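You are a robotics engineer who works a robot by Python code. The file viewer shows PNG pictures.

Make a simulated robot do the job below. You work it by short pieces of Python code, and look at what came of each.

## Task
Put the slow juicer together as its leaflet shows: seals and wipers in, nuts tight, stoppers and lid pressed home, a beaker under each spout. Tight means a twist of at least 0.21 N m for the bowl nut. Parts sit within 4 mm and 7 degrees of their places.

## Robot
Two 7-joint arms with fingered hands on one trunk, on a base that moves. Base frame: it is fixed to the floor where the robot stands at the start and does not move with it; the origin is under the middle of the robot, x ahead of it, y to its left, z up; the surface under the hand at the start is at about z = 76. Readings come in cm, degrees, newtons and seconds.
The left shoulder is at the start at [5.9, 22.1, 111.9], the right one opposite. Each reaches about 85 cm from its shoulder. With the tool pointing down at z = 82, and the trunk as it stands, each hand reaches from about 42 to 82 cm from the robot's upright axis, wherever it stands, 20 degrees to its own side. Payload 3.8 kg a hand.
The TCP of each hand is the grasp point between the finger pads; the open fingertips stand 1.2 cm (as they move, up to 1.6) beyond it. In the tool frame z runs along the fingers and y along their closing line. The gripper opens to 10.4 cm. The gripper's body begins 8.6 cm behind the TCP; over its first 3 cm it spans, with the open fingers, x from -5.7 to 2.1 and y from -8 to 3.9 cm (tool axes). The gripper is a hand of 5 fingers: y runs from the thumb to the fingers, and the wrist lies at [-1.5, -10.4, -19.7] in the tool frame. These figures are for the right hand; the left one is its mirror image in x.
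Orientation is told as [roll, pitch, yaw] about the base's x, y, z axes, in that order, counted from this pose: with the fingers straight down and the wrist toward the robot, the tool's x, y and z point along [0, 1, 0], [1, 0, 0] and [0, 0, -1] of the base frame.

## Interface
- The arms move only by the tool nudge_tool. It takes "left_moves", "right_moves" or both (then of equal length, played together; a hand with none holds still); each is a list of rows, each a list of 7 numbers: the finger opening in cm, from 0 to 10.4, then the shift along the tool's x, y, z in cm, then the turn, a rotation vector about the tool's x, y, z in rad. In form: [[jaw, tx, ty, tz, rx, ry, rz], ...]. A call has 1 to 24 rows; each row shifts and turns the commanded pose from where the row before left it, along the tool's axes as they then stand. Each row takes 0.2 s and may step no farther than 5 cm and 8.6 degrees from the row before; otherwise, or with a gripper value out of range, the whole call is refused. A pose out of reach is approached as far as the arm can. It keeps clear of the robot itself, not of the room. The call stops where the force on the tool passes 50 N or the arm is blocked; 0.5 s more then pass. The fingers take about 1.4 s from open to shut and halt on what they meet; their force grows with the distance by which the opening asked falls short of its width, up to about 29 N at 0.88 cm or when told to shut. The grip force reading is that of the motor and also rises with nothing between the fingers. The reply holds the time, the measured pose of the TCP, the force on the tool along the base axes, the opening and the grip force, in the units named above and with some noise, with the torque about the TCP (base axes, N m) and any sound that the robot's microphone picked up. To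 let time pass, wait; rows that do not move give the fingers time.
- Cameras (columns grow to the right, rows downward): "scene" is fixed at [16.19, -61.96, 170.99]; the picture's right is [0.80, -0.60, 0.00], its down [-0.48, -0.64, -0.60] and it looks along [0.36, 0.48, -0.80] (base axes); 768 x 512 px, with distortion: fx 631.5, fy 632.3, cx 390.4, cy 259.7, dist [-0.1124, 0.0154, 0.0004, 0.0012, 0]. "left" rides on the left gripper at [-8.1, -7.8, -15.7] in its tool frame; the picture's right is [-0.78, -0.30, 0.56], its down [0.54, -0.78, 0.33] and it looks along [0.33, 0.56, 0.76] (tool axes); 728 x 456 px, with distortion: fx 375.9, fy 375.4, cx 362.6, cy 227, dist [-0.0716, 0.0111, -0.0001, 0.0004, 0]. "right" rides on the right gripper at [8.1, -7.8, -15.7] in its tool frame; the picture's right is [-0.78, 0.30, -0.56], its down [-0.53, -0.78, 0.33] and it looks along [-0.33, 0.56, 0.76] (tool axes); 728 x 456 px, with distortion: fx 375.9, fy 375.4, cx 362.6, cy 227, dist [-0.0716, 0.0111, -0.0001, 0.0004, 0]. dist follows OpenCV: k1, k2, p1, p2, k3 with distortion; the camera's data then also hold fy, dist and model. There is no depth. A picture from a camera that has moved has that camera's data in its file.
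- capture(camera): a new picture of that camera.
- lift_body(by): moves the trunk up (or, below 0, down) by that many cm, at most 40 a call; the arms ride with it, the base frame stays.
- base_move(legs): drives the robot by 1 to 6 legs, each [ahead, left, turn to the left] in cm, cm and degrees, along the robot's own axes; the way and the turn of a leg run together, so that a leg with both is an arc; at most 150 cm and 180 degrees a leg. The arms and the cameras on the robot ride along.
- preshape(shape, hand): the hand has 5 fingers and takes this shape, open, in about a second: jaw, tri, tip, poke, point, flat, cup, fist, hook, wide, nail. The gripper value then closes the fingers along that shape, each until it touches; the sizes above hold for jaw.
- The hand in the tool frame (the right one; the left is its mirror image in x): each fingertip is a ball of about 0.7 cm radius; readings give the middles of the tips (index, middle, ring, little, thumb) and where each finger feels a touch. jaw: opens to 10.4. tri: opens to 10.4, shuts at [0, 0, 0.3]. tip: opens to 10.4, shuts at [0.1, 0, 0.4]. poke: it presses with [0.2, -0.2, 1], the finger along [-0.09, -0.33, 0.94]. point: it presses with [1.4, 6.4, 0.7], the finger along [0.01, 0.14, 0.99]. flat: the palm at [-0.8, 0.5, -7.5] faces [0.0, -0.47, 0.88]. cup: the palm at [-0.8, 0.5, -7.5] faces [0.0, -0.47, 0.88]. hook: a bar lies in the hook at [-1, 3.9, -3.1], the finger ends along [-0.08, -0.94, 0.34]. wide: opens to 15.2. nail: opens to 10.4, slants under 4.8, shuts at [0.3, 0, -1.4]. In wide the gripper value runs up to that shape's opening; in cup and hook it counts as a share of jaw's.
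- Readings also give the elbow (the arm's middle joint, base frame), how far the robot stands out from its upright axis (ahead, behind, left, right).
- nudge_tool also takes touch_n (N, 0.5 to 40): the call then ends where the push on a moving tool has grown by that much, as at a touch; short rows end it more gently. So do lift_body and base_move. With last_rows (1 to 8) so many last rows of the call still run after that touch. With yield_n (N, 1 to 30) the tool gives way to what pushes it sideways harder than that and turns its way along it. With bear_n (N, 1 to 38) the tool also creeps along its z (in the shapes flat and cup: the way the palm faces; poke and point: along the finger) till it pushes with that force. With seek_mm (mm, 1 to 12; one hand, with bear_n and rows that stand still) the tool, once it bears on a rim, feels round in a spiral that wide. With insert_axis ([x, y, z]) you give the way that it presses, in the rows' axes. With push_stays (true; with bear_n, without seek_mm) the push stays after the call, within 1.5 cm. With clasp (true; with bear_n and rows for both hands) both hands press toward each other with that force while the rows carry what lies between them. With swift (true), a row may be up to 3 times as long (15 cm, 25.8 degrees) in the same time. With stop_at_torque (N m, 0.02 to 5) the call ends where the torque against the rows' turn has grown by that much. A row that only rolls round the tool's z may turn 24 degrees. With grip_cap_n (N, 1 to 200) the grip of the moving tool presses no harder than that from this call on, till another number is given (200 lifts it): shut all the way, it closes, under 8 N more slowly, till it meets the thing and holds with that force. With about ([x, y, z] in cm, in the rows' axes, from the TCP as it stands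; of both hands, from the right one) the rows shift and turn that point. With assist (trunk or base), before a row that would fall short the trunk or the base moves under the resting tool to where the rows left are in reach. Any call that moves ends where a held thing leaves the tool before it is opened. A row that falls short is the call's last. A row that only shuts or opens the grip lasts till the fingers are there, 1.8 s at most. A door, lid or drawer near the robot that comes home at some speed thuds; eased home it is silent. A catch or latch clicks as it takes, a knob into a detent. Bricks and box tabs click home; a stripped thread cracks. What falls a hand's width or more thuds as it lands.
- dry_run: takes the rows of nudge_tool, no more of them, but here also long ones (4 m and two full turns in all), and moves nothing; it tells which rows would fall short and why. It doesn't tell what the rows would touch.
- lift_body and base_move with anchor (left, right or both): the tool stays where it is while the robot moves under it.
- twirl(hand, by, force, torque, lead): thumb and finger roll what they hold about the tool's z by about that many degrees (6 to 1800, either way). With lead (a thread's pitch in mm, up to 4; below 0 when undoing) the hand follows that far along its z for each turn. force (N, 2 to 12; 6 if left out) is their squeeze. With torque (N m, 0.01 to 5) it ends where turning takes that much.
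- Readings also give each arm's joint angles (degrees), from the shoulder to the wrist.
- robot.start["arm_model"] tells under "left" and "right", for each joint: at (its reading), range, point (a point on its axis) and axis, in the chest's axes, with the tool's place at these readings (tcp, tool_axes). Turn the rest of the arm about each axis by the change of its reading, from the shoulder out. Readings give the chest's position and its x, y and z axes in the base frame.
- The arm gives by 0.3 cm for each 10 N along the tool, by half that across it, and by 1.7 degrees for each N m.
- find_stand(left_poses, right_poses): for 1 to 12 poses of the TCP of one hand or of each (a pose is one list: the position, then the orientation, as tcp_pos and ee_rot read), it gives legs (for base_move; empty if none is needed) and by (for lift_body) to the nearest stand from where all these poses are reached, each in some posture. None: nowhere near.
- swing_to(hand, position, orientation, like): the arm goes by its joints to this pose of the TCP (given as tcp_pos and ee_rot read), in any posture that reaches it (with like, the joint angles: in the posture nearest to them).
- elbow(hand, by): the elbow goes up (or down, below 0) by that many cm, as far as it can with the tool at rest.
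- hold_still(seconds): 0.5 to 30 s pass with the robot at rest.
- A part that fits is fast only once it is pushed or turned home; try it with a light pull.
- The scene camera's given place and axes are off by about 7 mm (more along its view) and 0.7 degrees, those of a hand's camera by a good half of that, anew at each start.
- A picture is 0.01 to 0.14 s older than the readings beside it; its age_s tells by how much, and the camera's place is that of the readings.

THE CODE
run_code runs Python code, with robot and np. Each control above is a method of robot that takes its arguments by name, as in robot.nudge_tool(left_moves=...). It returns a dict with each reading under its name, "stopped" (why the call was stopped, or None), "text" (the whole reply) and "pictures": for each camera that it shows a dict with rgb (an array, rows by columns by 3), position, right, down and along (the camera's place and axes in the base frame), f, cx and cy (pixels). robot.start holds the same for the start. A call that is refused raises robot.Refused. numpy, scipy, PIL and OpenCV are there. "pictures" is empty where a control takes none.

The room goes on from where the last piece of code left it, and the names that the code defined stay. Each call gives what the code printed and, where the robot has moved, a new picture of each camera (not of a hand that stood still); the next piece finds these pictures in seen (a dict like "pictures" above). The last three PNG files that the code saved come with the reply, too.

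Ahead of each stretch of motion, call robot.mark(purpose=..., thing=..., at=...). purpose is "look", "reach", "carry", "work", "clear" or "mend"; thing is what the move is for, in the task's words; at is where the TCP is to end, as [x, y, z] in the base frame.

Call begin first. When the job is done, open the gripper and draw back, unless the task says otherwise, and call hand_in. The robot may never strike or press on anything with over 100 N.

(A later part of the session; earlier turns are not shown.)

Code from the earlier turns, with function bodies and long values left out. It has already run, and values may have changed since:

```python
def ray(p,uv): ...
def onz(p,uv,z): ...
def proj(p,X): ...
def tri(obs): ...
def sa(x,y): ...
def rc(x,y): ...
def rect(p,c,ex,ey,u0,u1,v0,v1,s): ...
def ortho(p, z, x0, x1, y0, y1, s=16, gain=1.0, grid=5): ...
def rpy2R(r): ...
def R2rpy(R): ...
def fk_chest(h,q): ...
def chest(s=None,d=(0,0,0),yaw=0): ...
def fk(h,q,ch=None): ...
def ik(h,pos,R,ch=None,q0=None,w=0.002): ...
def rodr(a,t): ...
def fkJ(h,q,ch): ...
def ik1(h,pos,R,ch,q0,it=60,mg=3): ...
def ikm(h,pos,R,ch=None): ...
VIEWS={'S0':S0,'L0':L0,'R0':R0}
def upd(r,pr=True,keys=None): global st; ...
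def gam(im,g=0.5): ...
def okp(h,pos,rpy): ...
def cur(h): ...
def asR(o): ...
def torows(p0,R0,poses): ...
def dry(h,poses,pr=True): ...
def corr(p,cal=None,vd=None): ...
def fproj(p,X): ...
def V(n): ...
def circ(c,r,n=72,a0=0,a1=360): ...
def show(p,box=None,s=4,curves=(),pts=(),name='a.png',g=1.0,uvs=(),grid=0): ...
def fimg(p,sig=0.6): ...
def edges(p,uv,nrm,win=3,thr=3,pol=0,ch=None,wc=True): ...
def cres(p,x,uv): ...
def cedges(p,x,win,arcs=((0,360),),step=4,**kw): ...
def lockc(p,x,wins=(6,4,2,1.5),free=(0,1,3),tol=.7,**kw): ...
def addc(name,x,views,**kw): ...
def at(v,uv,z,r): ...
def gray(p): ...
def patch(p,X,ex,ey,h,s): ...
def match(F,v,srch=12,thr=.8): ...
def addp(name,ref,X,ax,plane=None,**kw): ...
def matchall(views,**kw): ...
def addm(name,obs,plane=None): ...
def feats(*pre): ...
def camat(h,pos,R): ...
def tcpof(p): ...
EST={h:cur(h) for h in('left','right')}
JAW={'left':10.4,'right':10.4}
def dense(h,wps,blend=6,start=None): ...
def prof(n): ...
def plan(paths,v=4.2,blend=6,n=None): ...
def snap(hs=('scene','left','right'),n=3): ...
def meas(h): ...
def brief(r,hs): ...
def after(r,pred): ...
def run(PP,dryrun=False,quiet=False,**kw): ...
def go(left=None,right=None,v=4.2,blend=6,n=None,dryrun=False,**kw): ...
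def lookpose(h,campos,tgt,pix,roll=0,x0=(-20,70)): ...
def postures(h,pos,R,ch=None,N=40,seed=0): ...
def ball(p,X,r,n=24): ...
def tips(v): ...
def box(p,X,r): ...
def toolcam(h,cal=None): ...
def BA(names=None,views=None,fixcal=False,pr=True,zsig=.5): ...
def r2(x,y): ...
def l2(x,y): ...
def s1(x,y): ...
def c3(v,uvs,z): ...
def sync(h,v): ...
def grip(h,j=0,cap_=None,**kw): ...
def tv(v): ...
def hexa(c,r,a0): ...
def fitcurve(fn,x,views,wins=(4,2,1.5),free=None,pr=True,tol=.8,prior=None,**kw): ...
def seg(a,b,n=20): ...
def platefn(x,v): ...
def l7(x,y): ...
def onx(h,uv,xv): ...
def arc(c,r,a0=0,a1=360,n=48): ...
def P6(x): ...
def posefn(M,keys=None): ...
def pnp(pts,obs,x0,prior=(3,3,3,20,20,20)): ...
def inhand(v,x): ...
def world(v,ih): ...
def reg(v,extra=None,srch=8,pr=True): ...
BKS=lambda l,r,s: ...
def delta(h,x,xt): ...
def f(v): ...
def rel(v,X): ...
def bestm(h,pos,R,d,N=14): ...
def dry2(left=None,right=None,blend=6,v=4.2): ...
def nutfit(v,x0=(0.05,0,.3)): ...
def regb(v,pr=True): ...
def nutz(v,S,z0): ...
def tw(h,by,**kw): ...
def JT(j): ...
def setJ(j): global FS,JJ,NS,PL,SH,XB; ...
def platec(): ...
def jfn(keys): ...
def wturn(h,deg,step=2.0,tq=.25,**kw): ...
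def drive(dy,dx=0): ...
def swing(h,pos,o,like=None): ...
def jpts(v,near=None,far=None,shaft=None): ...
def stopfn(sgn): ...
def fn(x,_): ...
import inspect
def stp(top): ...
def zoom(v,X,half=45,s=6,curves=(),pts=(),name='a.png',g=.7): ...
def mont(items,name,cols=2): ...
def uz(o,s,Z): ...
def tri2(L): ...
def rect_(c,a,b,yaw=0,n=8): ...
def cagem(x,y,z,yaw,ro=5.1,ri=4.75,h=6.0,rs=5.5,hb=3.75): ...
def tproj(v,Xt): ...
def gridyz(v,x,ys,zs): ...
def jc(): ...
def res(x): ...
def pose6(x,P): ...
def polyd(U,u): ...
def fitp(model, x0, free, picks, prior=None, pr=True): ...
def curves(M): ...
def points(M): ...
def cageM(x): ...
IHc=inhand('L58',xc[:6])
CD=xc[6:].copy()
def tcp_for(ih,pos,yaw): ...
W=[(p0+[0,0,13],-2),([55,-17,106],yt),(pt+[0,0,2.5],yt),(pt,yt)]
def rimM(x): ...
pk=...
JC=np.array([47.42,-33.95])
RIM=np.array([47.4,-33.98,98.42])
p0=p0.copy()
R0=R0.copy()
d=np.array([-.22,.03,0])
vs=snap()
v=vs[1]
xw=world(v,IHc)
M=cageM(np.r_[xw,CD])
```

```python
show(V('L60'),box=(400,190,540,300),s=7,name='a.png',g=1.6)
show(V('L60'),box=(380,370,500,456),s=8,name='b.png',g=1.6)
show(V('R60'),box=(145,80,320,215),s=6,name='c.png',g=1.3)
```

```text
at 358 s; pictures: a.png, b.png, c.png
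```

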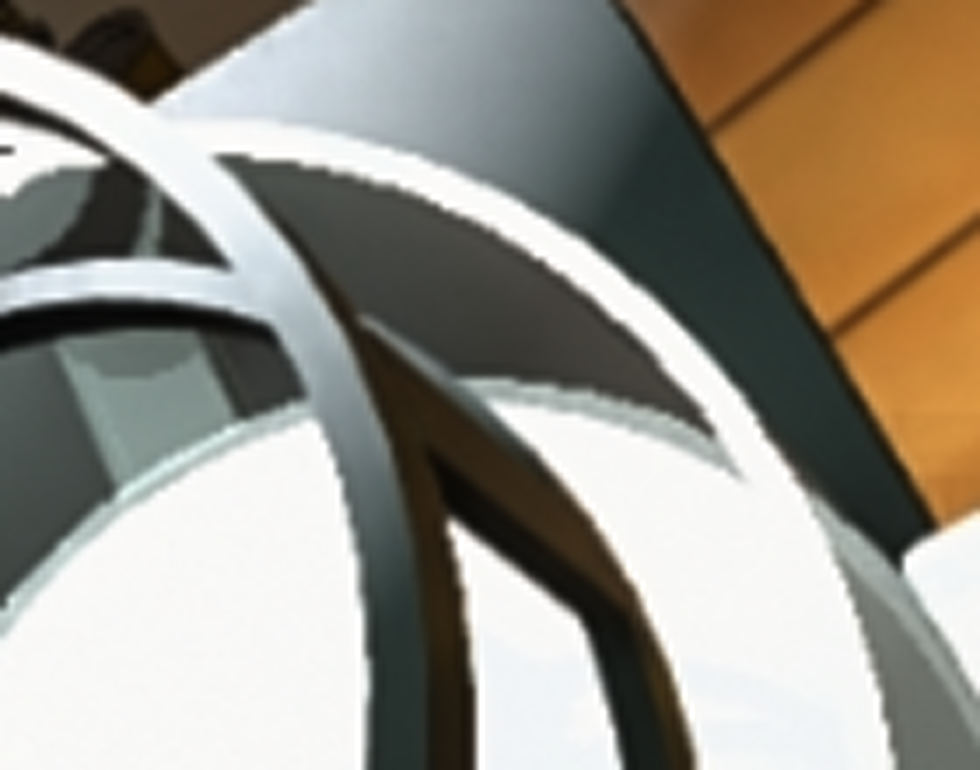

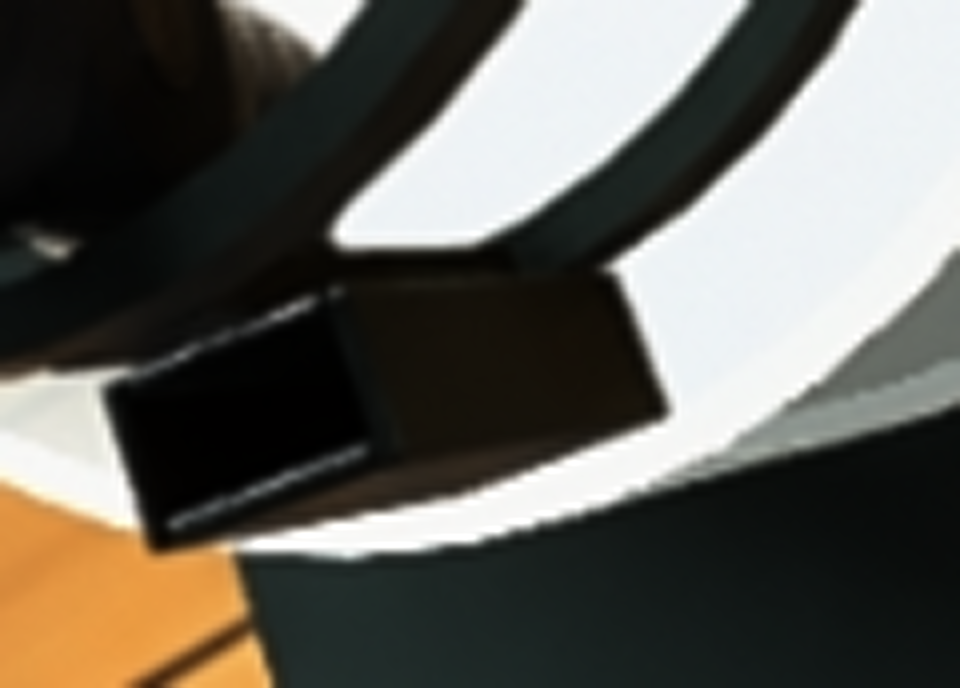

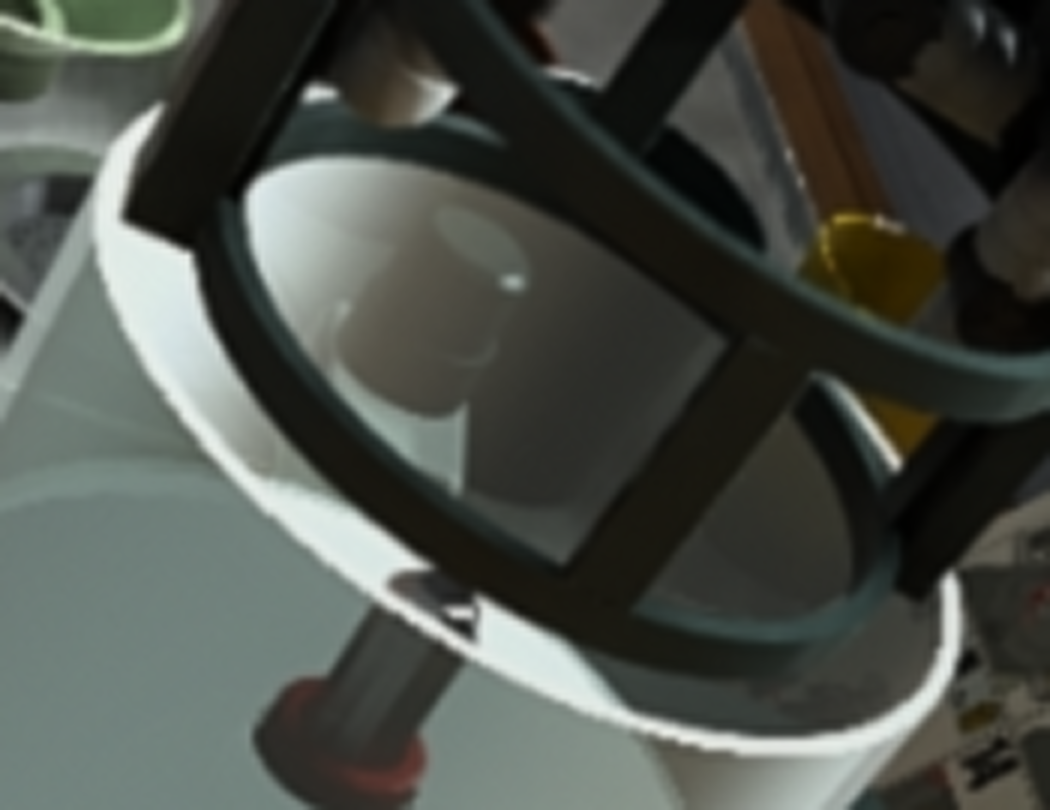

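```python
p0,R0=EST['left']; p0=p0.copy(); R0=R0.copy()
d=np.array([.19,-.05,0])
Rl=asR(-7.9)
rows=[p0+d+[0,0,.05],p0+d+[0,0,-.1],p0+d+[0,0,-.4],p0+d+[0,0,-.8]]+[p0+d+[0,0,-z] for z in np.arange(1.3,8.6,.5)]
rw=torows(p0,R0,[(q,R0,10.4) for q in rows])
r=robot.nudge_tool(left_moves=rw,touch_n=3)
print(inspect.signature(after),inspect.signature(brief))
print(r['text'])
```

```text
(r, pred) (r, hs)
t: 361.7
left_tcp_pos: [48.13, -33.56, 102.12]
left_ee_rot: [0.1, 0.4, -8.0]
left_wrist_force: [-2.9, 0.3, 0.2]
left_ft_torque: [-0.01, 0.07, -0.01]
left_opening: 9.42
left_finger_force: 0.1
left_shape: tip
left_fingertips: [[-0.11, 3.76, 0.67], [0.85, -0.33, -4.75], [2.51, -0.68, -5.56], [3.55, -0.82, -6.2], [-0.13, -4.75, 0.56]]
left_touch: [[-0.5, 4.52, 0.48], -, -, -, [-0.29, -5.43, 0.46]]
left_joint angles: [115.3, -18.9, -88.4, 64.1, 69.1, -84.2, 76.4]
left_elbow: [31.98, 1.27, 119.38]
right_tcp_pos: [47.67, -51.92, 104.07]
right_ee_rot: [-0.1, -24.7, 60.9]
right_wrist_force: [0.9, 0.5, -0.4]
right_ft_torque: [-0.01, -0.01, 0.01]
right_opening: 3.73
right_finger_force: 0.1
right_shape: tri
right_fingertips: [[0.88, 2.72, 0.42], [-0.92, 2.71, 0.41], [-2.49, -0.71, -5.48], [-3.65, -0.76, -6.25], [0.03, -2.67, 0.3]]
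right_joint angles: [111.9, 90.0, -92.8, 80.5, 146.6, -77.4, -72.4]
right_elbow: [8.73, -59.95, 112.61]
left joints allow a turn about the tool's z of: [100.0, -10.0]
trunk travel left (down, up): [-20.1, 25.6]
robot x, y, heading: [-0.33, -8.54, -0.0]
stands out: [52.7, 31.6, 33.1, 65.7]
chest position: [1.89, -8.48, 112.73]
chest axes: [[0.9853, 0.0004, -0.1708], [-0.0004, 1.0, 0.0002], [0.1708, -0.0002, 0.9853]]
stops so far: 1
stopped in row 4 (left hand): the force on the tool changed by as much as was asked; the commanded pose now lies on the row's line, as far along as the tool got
at 362 s; pictures: scene
```

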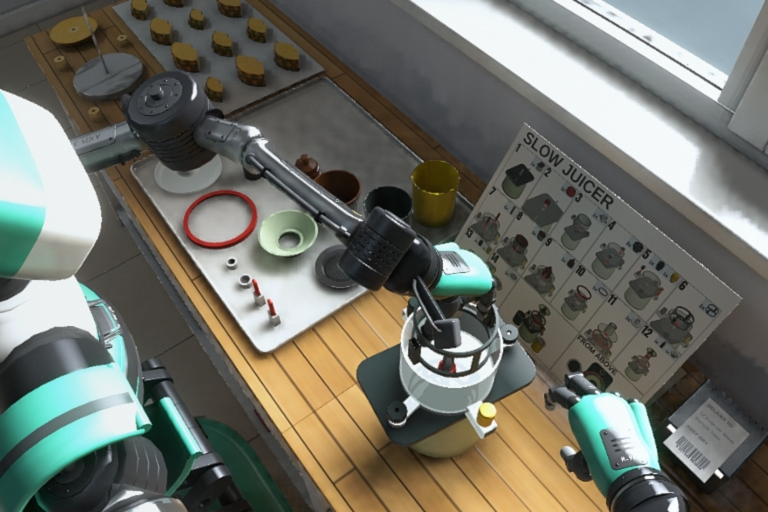

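```python
try: after(r,{'left':(None,None)})
except Exception as e:
    print('e',e); upd(r)
JAW['left']=10.4
print(EST['left'][0],R2rpy(EST['left'][1]))
vs=snap(('left','right')); reg(vs[0])
print(world(vs[0],IHc))
show(V(vs[0]),box=(330,180,540,300),s=5,name='a.png',g=1.2)
show(V(vs[0]),box=(380,370,500,456),s=8,name='b.png',g=1.6)
show(V(vs[1]),box=(145,80,320,215),s=6,name='c.png',g=1.1)
```

```text
[ 48.12 -33.62 102.02] [ 0.15  0.33 -7.88]
views ['L61', 'R61']
L61 n 36 med 0.09 [ 0.07 -0.02 -0.01 -0.02  0.07  0.08]
[ 47.41 -33.83  98.3    0.17   0.37  -9.57]
at 364 s; pictures: a.png, b.png, c.png
```

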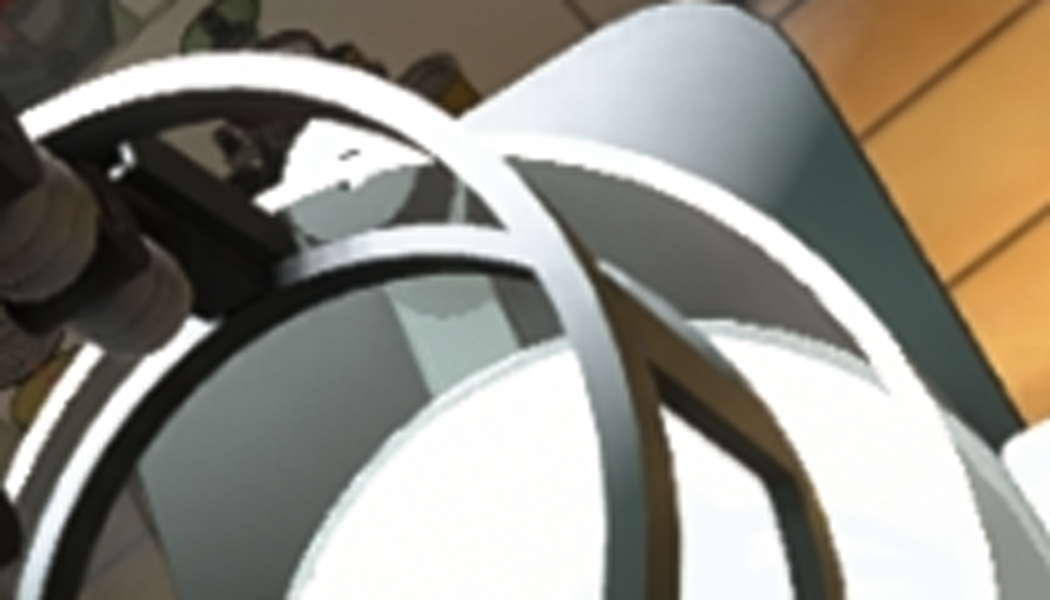

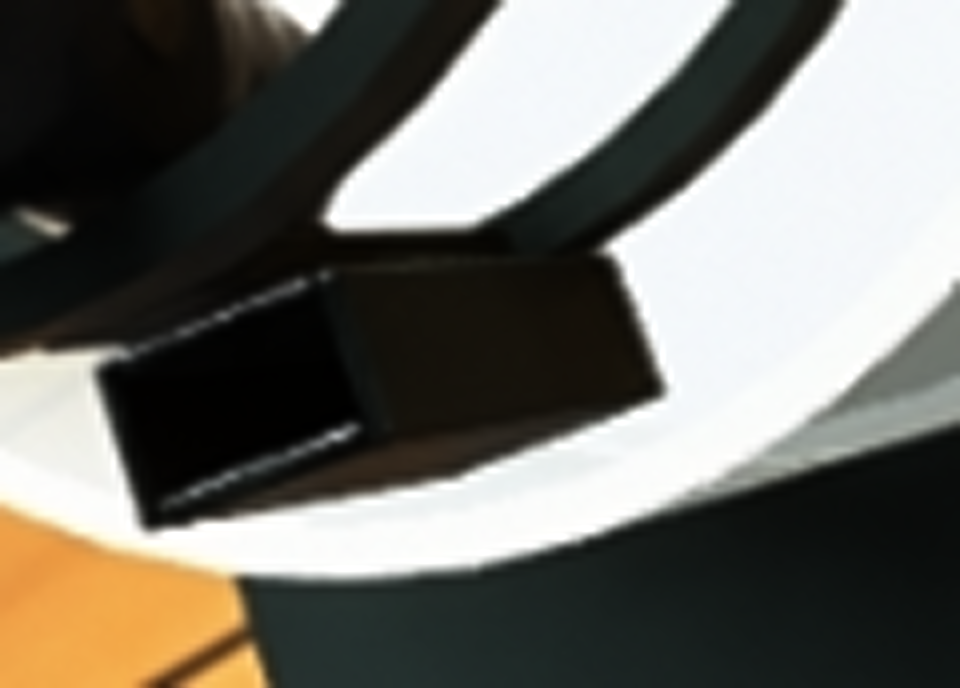

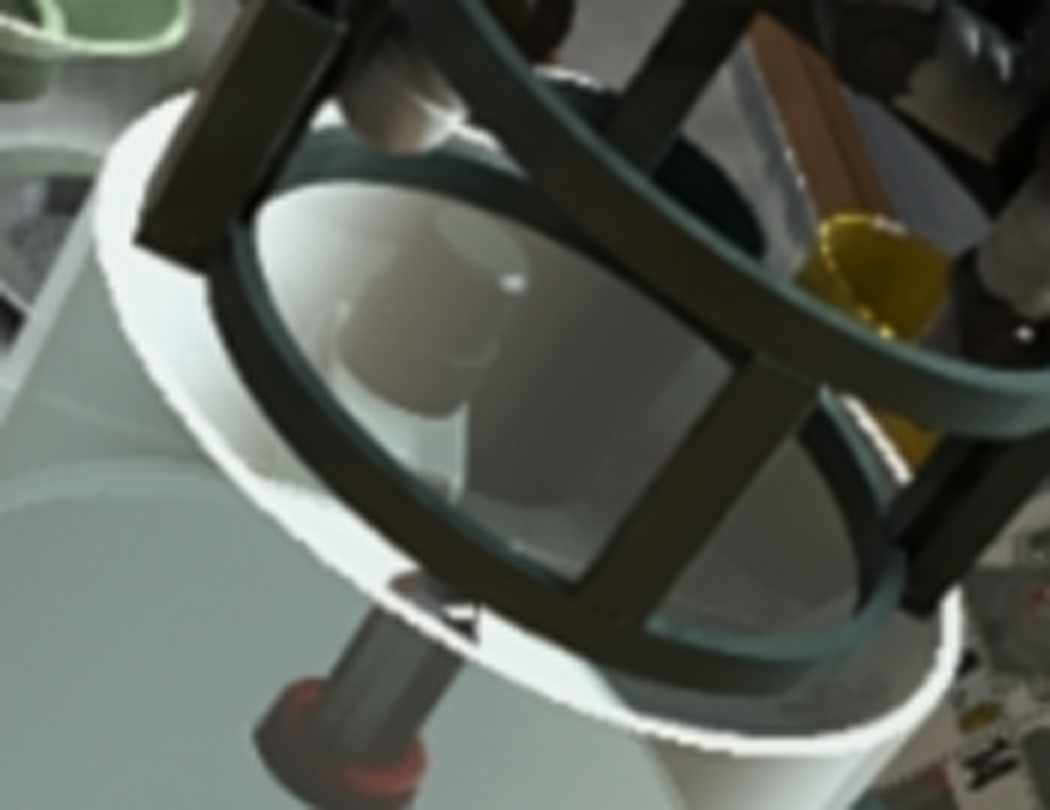

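```python
def rowsgo(h,pts,R=None,jaw=None,**kw):
    p0,R0=EST[h]
    j=JAW[h] if jaw is None else jaw
    poses=[(np.array(q[0] if isinstance(q,tuple) else q,float),(asR(q[1]) if isinstance(q,tuple) else (R0 if R is None else asR(R))),(q[2] if isinstance(q,tuple) and len(q)>2 else j)) for q in pts]
    r=robot.nudge_tool(**{h+'_moves':torows(p0,R0,poses)},**kw)
    JAW[h]=poses[-1][2]
    free=(r['stopped'] is None and not any(k.startswith('stopped in') for k in r) and not any(k in kw for k in('yield_n','seek_mm','bear_n')))
    after(r,{h:(poses[-1][0],poses[-1][1]) if free else (None,None)})
    brief(r,[h]); return r
p0,R0=EST['left']; p0=p0.copy(); R0=R0.copy()
d=np.array([-.1,-.03,0])
r=rowsgo('left',[p0+d+[0,0,-z] for z in [0.1,.4]+list(np.arange(.85,8.2,.48))],touch_n=5)
vs=snap(); reg(vs[1])
v=vs[1]; xw=world(v,IHc); print(xw)
M=cageM(np.r_[xw,CD])
show(V(v),box=(235,120,555,456),s=3.1,name='a.png',g=.9,curves=[M['to'],M['bo'],M['nbox'],circ(RIM,6.58)],pts=[M['br']])
show(V(vs[2]),box=(80,40,380,300),s=3.4,name='b.png',g=.9,curves=[M['to'],M['bo'],M['nbox'],M['fbox'],circ(RIM,6.58)],pts=[M['br'],M['fbr']])
```

```text
left tcp [47.94, -33.59, 94.67] [0.1, 0.1, -7.9] F [-0.9, -0.1, 1.3] T [-0.03, -0.1, 0.02] open 9.33 grip 0.0 q [107.4, -18.2, -92.8, 67.9, 62.1, -81.1, 81.4] est [ 48.04 -33.57  94.63] [ 0.16  0.02 -7.85]
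  > left_touch: [[-0.49, 4.52, 0.51], -, -, -, [-0.33, -5.42, 0.43]]
  > left joints allow a turn about the tool's z of: [100.0, -10.0]
  > stops so far: 1
  > stopped in row 18 (left hand): the force on the tool changed by as much as was asked; the commanded pose now lies on the row's line, as far along as the tool got
views ['S62', 'L62', 'R62']
L62 n 35 med 0.13 [ 0.12 -0.   -0.1  -0.01  0.16 -0.04]
[ 47.37 -33.88  90.95   0.19   0.01  -9.52]
at 371 s; pictures: scene, left, a.png, b.png
```

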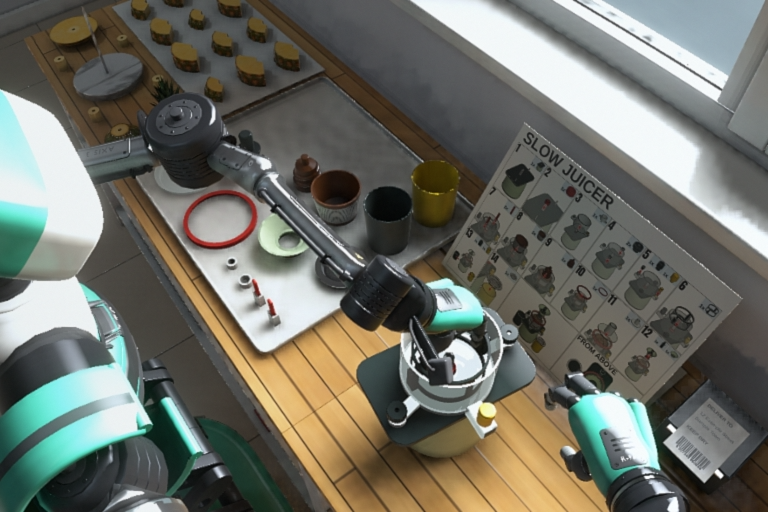

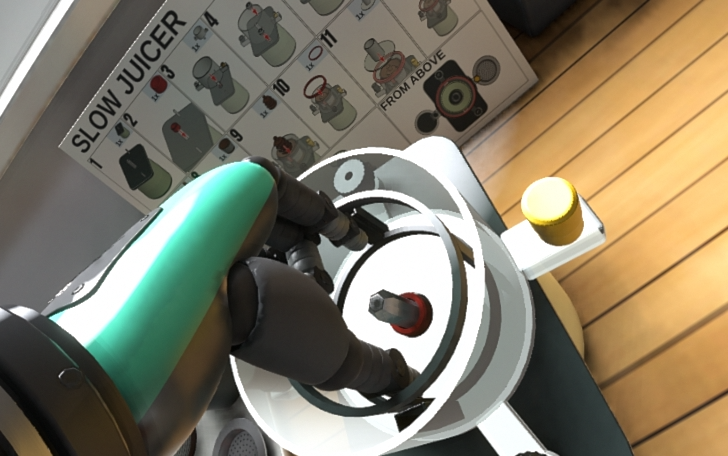

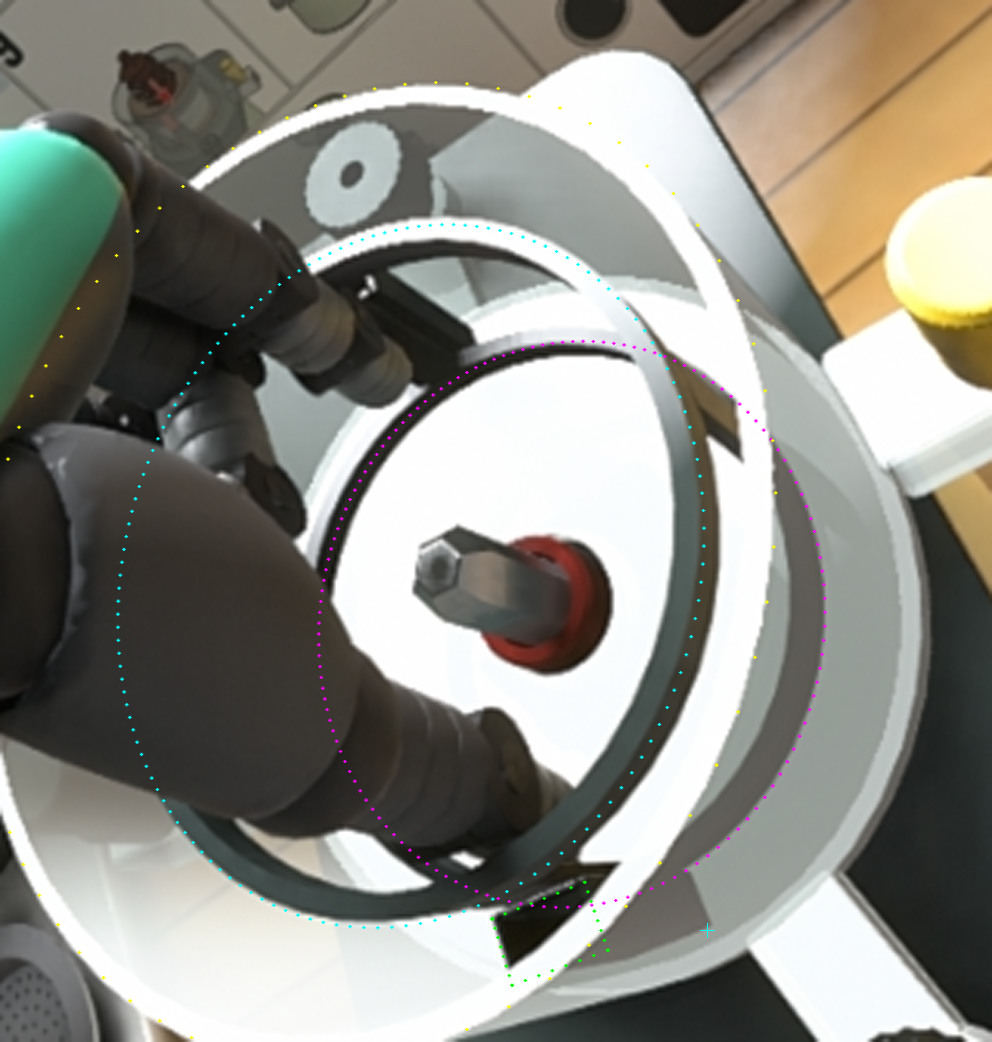

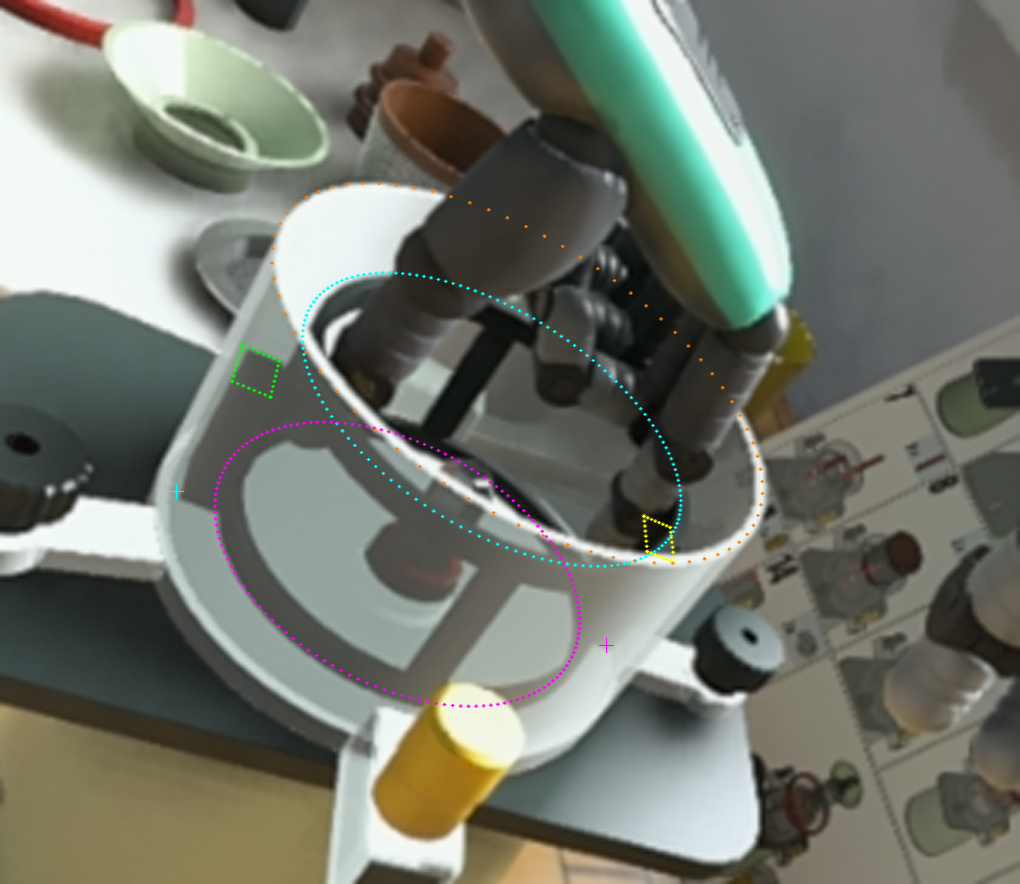

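```python
p0,R0=EST['left']; p0=p0.copy()
for yaw in (0,-10,-20,-30):
  for w in ([35,-4.7],[35,.3]):
    print('yaw',yaw,w,end=' ')
    dry2(left=[(p0+[0,0,9],-8),([44,-10,101],yaw),([w[0]+3,w[1],90],yaw),([w[0],w[1],86],yaw),([w[0],w[1],81.7],yaw)],blend=3)
```

```text
yaw 0 [35, -4.7] 15 ['every row is in reach']
yaw 0 [35, 0.3] 16 ['left hand would fall short: row 13, 14 (row 13: joint 4 at its end (1 is at the shoulder); short by 1.0 cm and 0.0 degrees; the last pose is in reach with the trunk moved by 5.0 cm; with assist the robot looks for a place from which the rows are in reach)']
yaw -10 [35, -4.7] 15 ['every row is in reach']
yaw -10 [35, 0.3] 16 ['left hand would fall short: row 13, 14 (row 13: joint 4 at its end (1 is at the shoulder); short by 2.0 cm and 0.0 degrees; the last pose is in reach with the trunk moved by 5.0 cm; with assist the robot looks for a place from which the rows are in reach)']
yaw -20 [35, -4.7] 15 ['every row is in reach']
yaw -20 [35, 0.3] 16 ['left hand would fall short: row 13, 14 (row 13: joint 4 at its end (1 is at the shoulder); short by 2.0 cm and 0.0 degrees; the last pose is in reach with the trunk moved by 5.0 cm; with assist the robot looks for a place from which the rows are in reach)']
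yaw -30 [35, -4.7] 15 ['every row is in reach']
yaw -30 [35, 0.3] 16 ['left hand would fall short: row 13, 14 (row 13: joint 4 at its end (1 is at the shoulder); short by 1.1 cm and 0.0 degrees; the last pose is in reach with the trunk moved by 5.0 cm; with assist the robot looks for a place from which the rows are in reach)']
at 374 s; pictures: scene
```

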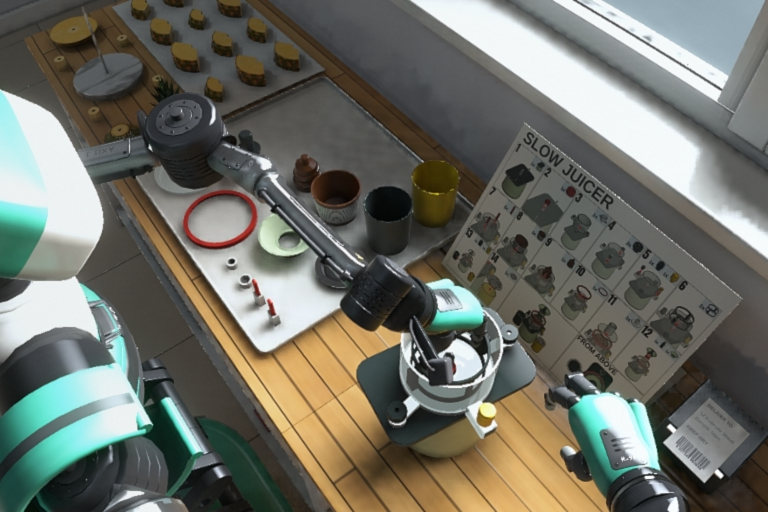

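```python
Xw=np.array([35,-2.2,80])
for v in VIEWS:
    q=V(v); u=fproj(q,np.array([Xw]))[0]; dd=Xw-np.array(q['position'])
    if v[0]!='S' and 0<u[0]<728 and 0<u[1]<456 and dd@np.array(q['along'])>0 and np.linalg.norm(dd)<45: print(v,u.round(),np.linalg.norm(dd).round(1),np.array(q['position']).round(1))
print(zoom('L48',Xw,half=80,s=6,name='a.png',g=1.2))
print(zoom('R19',Xw,half=80,s=6,name='b.png',g=1))
print(zoom('R20',Xw,half=80,s=6,name='c.png',g=1))
```

```text
R19 [258. 124.] 25.2 [ 23.9 -14.2  99.2]
R20 [296.  65.] 21.2 [ 24.  -14.2  93.5]
R40 [446. 277.] 32.4 [ 34.3  22.3 101.2]
R41 [506. 254.] 28.3 [33.9 21.9 94.8]
R42 [508. 258.] 28.3 [34.1 21.9 94.8]
L45 [453. 180.] 22.6 [24.5  4.9 98.7]
L47 [454. 180.] 22.6 [24.5  4.9 98.7]
L48 [423. 145.] 19.6 [24.3  5.  94.8]
L49 [423. 145.] 19.6 [24.3  5.  94.8]
(342, 65)
(178, 43)
(216, -15)
at 374 s; pictures: a.png, b.png, c.png
```

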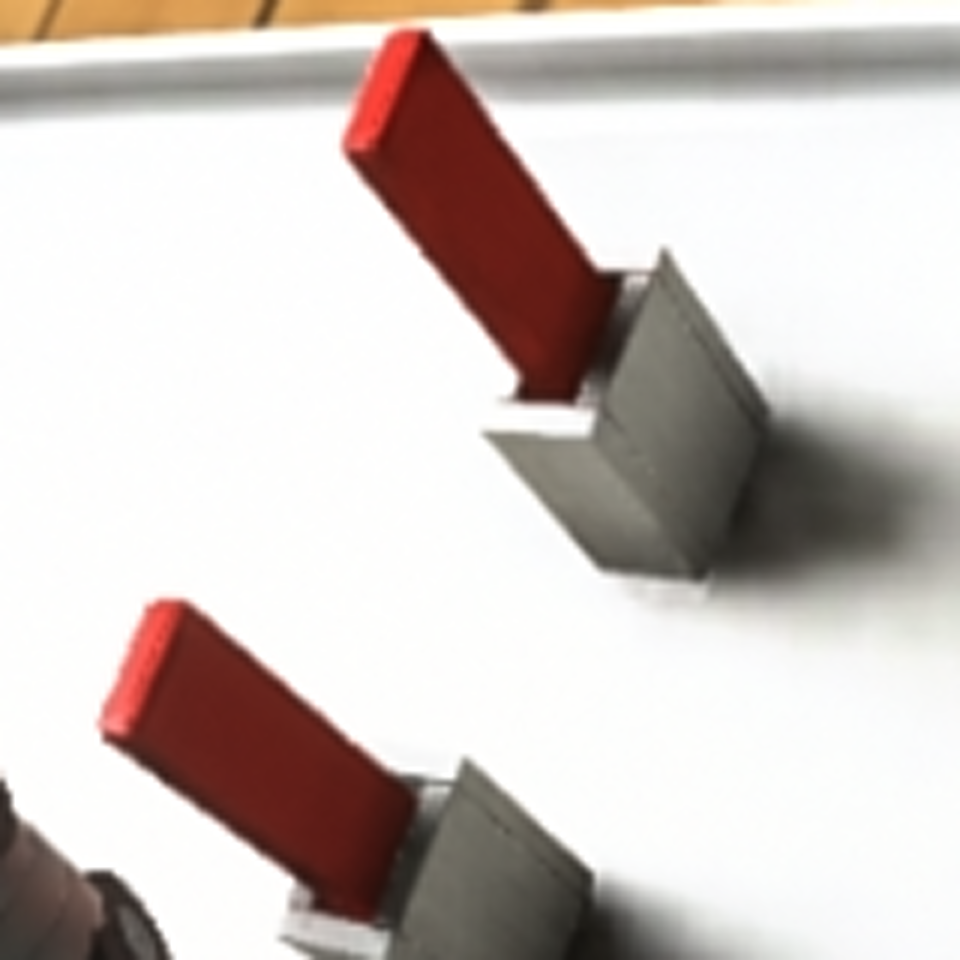

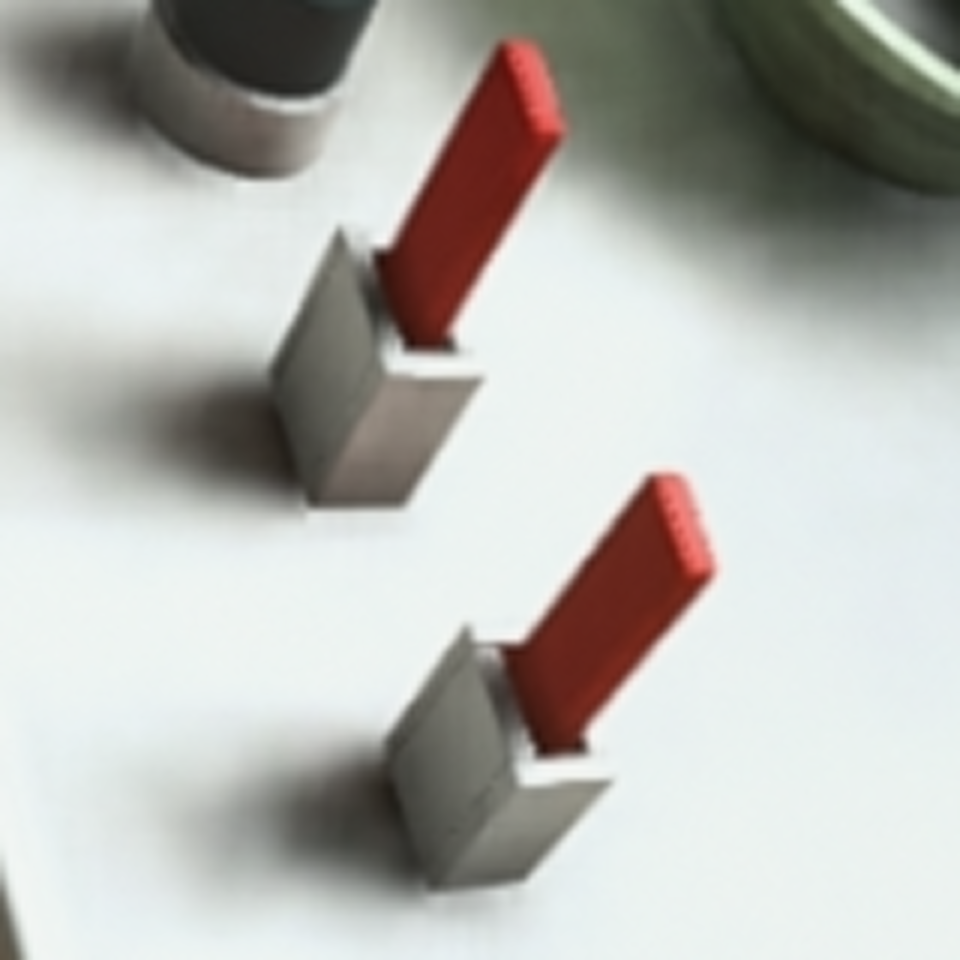

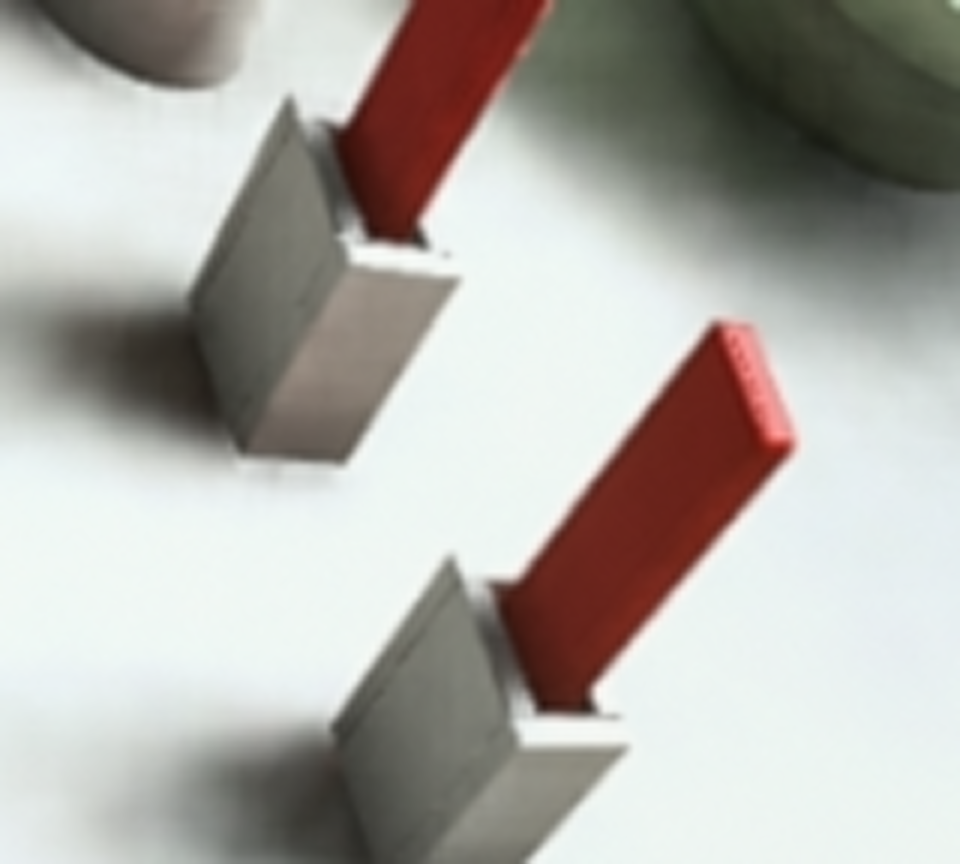

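```python
oL=(342,65); oR=(178,43)
def t2(a,b): 
    X,e=tri2([('L48',uz(oL,6,a)),('R19',uz(oR,6,b))]); return X,round(e,2)
A=[t2(*k) for k in [((390,35),(718,572)),((428,30),(683,580)),((342,150),(682,474)),((385,153),(650,475))]]
B=[t2(*k) for k in [((150,603),(568,135)),((186,600),(530,138)),((98,732),(532,42)),((135,740),(498,42))]]
for k in A+B: print(k)
WA=np.mean([a[0] for a in A],0); WB=np.mean([a[0] for a in B],0); print(WA,WB)
print(t2((594,436),(468,623)),t2((665,248),(520,787)),t2((700,578),(385,752)),t2((770,410),(428,888)))
print(t2((465,758),(385,375)),t2((597,878),(308,505)))
```

```text
(array([35.65, -4.74, 82.59]), np.float64(0.03))
(array([35.29, -4.78, 82.56]), np.float64(0.47))
(array([35.62, -3.66, 82.6 ]), np.float64(0.07))
(array([35.25, -3.66, 82.56]), np.float64(0.4))
(array([35.65,  0.31, 82.57]), np.float64(0.08))
(array([35.27,  0.25, 82.58]), np.float64(0.82))
(array([35.57,  1.4 , 82.62]), np.float64(0.02))
(array([35.23,  1.39, 82.58]), np.float64(0.25))
[35.45 -4.21 82.58] [35.43  0.84 82.59]
(array([34.85, -3.25, 79.02]), np.float64(0.1)) (array([34.89, -5.18, 78.98]), np.float64(0.19)) (array([34.93, -3.31, 76.16]), np.float64(0.92)) (array([34.83, -5.13, 76.28]), np.float64(0.32))
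(array([34.84, -0.12, 78.99]), np.float64(0.44)) (array([34.79, -0.09, 76.26]), np.float64(0.11))
at 374 s; pictures: none, as the robot has not moved
```

```python
robot.mark(purpose='clear',thing='wiper cage',at=[47.9,-33.6,102])
grip('left',4.0)
p0,R0=EST['left']; p0=p0.copy()
go(left=[(p0+[0,0,7.5],-8)],n=5)
vs=snap(); reg(vs[1]); print(vs)
M=cageM(np.r_[47.42,-33.92,90.8,0,0,-9.6,CD])
show(V(vs[1]),box=(255,150,595,456),s=3,name='a.png',g=1.1,curves=[M['to'],M['bi'],M['nbox'],M['fbox'],circ(RIM,6.58)],pts=[M['br']])
zoom(vs[0],RIM-[0,0,3],half=65,s=7,name='b.png',g=1,curves=[M['to'],M['bi'],M['nbox'],M['fbox'],circ(RIM,6.58)])
```

```text
left tcp [47.91, -33.68, 94.76] [0.1, 0.2, -8.1] F [-3.8, 0.1, 1.1] T [-0.01, -0.15, -0.04] open 5.58 grip 0.1 q [107.5, -18.2, -92.8, 68.0, 62.1, -81.1, 81.4] est [ 48.02 -33.58  94.66] [ 0.16  0.05 -7.93]
  > left_mean force: [-2.61, -0.16, 1.6]
  > left_touch: [[-0.44, 4.68, -1.91], -, -, -, [-0.27, -5.2, -1.79]]
  > right_mean force: [0.37, 0.08, 0.04]
  > left joints allow a turn about the tool's z of: [100.0, -10.0]
  > stops so far: 1
[[-0.07, 3.13, 0.43], [0.85, -0.33, -4.75], [2.51, -0.68, -5.56], [3.55, -0.82, -6.2], [-0.05, -3.66, 0.44]]
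left tcp [47.89, -33.64, 102.19] [0.1, 0.3, -7.9] F [-1.0, -0.1, -1.2] T [-0.01, 0.02, -0.02] open 3.82 grip 0.0 q [113.1, -18.9, -85.2, 64.6, 65.3, -86.8, 75.8] est [ 47.99 -33.59 102.17] [ 0.04  0.08 -7.95]
  > left joints allow a turn about the tool's z of: [100.0, -10.0]
  > stops so far: 1
views ['S63', 'L63', 'R63']
L63 n 36 med 0.06 [ 0.08  0.    0.02 -0.03  0.07  0.1 ]
['S63', 'L63', 'R63']
at 376 s; pictures: scene, left, a.png, b.png
```

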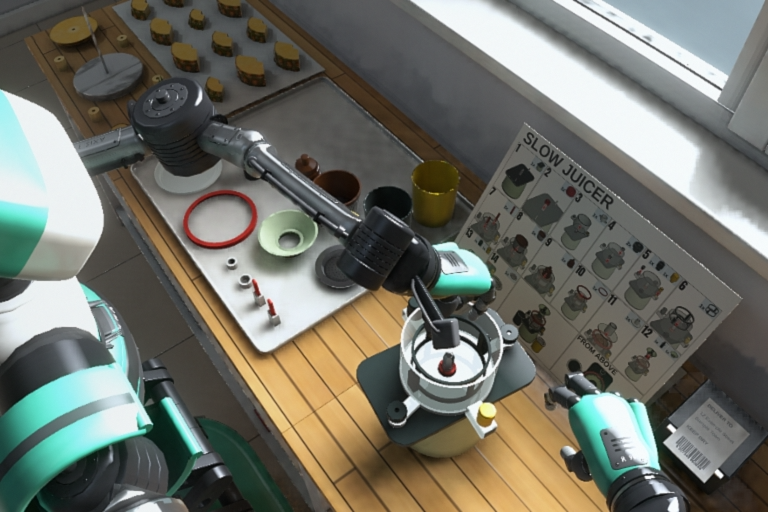

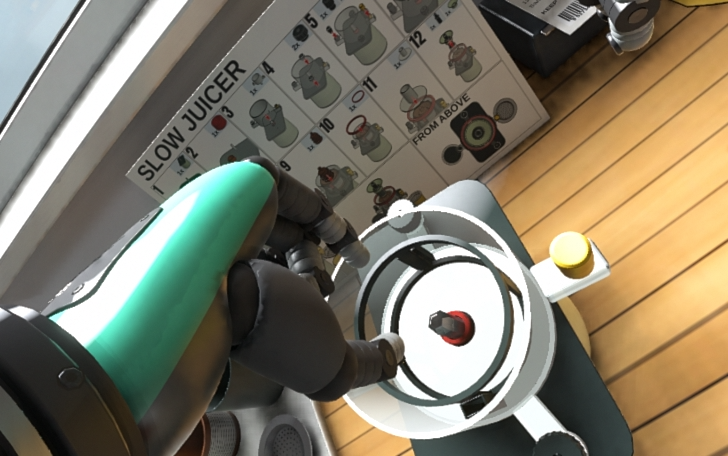

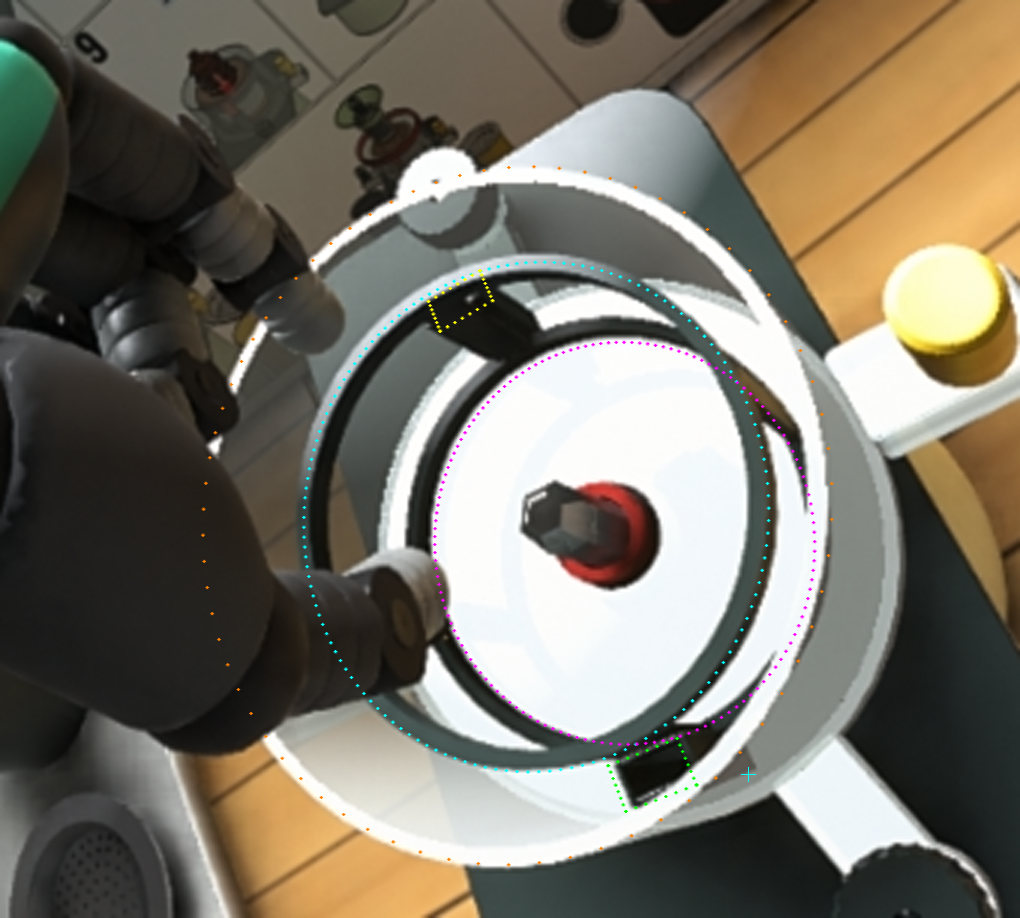

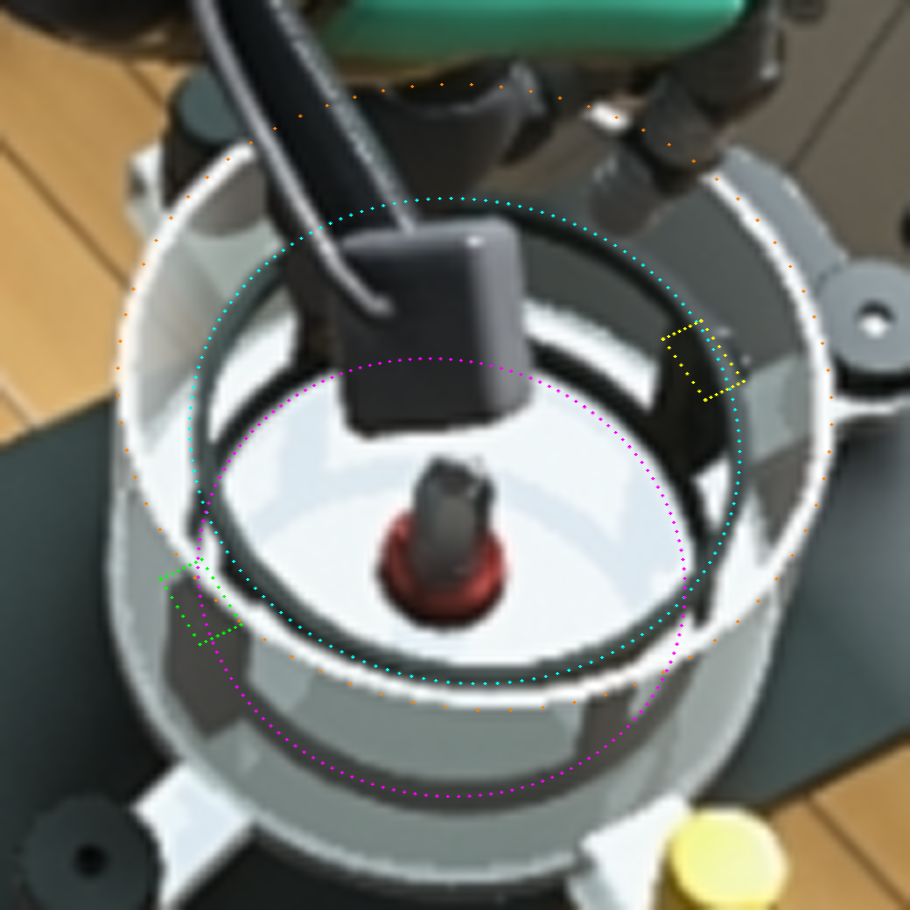

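```python
show(V('L63'),box=(345,225,545,430),s=5,name='a.png',g=.55)
show(V('R63'),box=(120,80,320,270),s=5,name='b.png',g=.8)
```

```text
at 376 s; pictures: a.png, b.png
```

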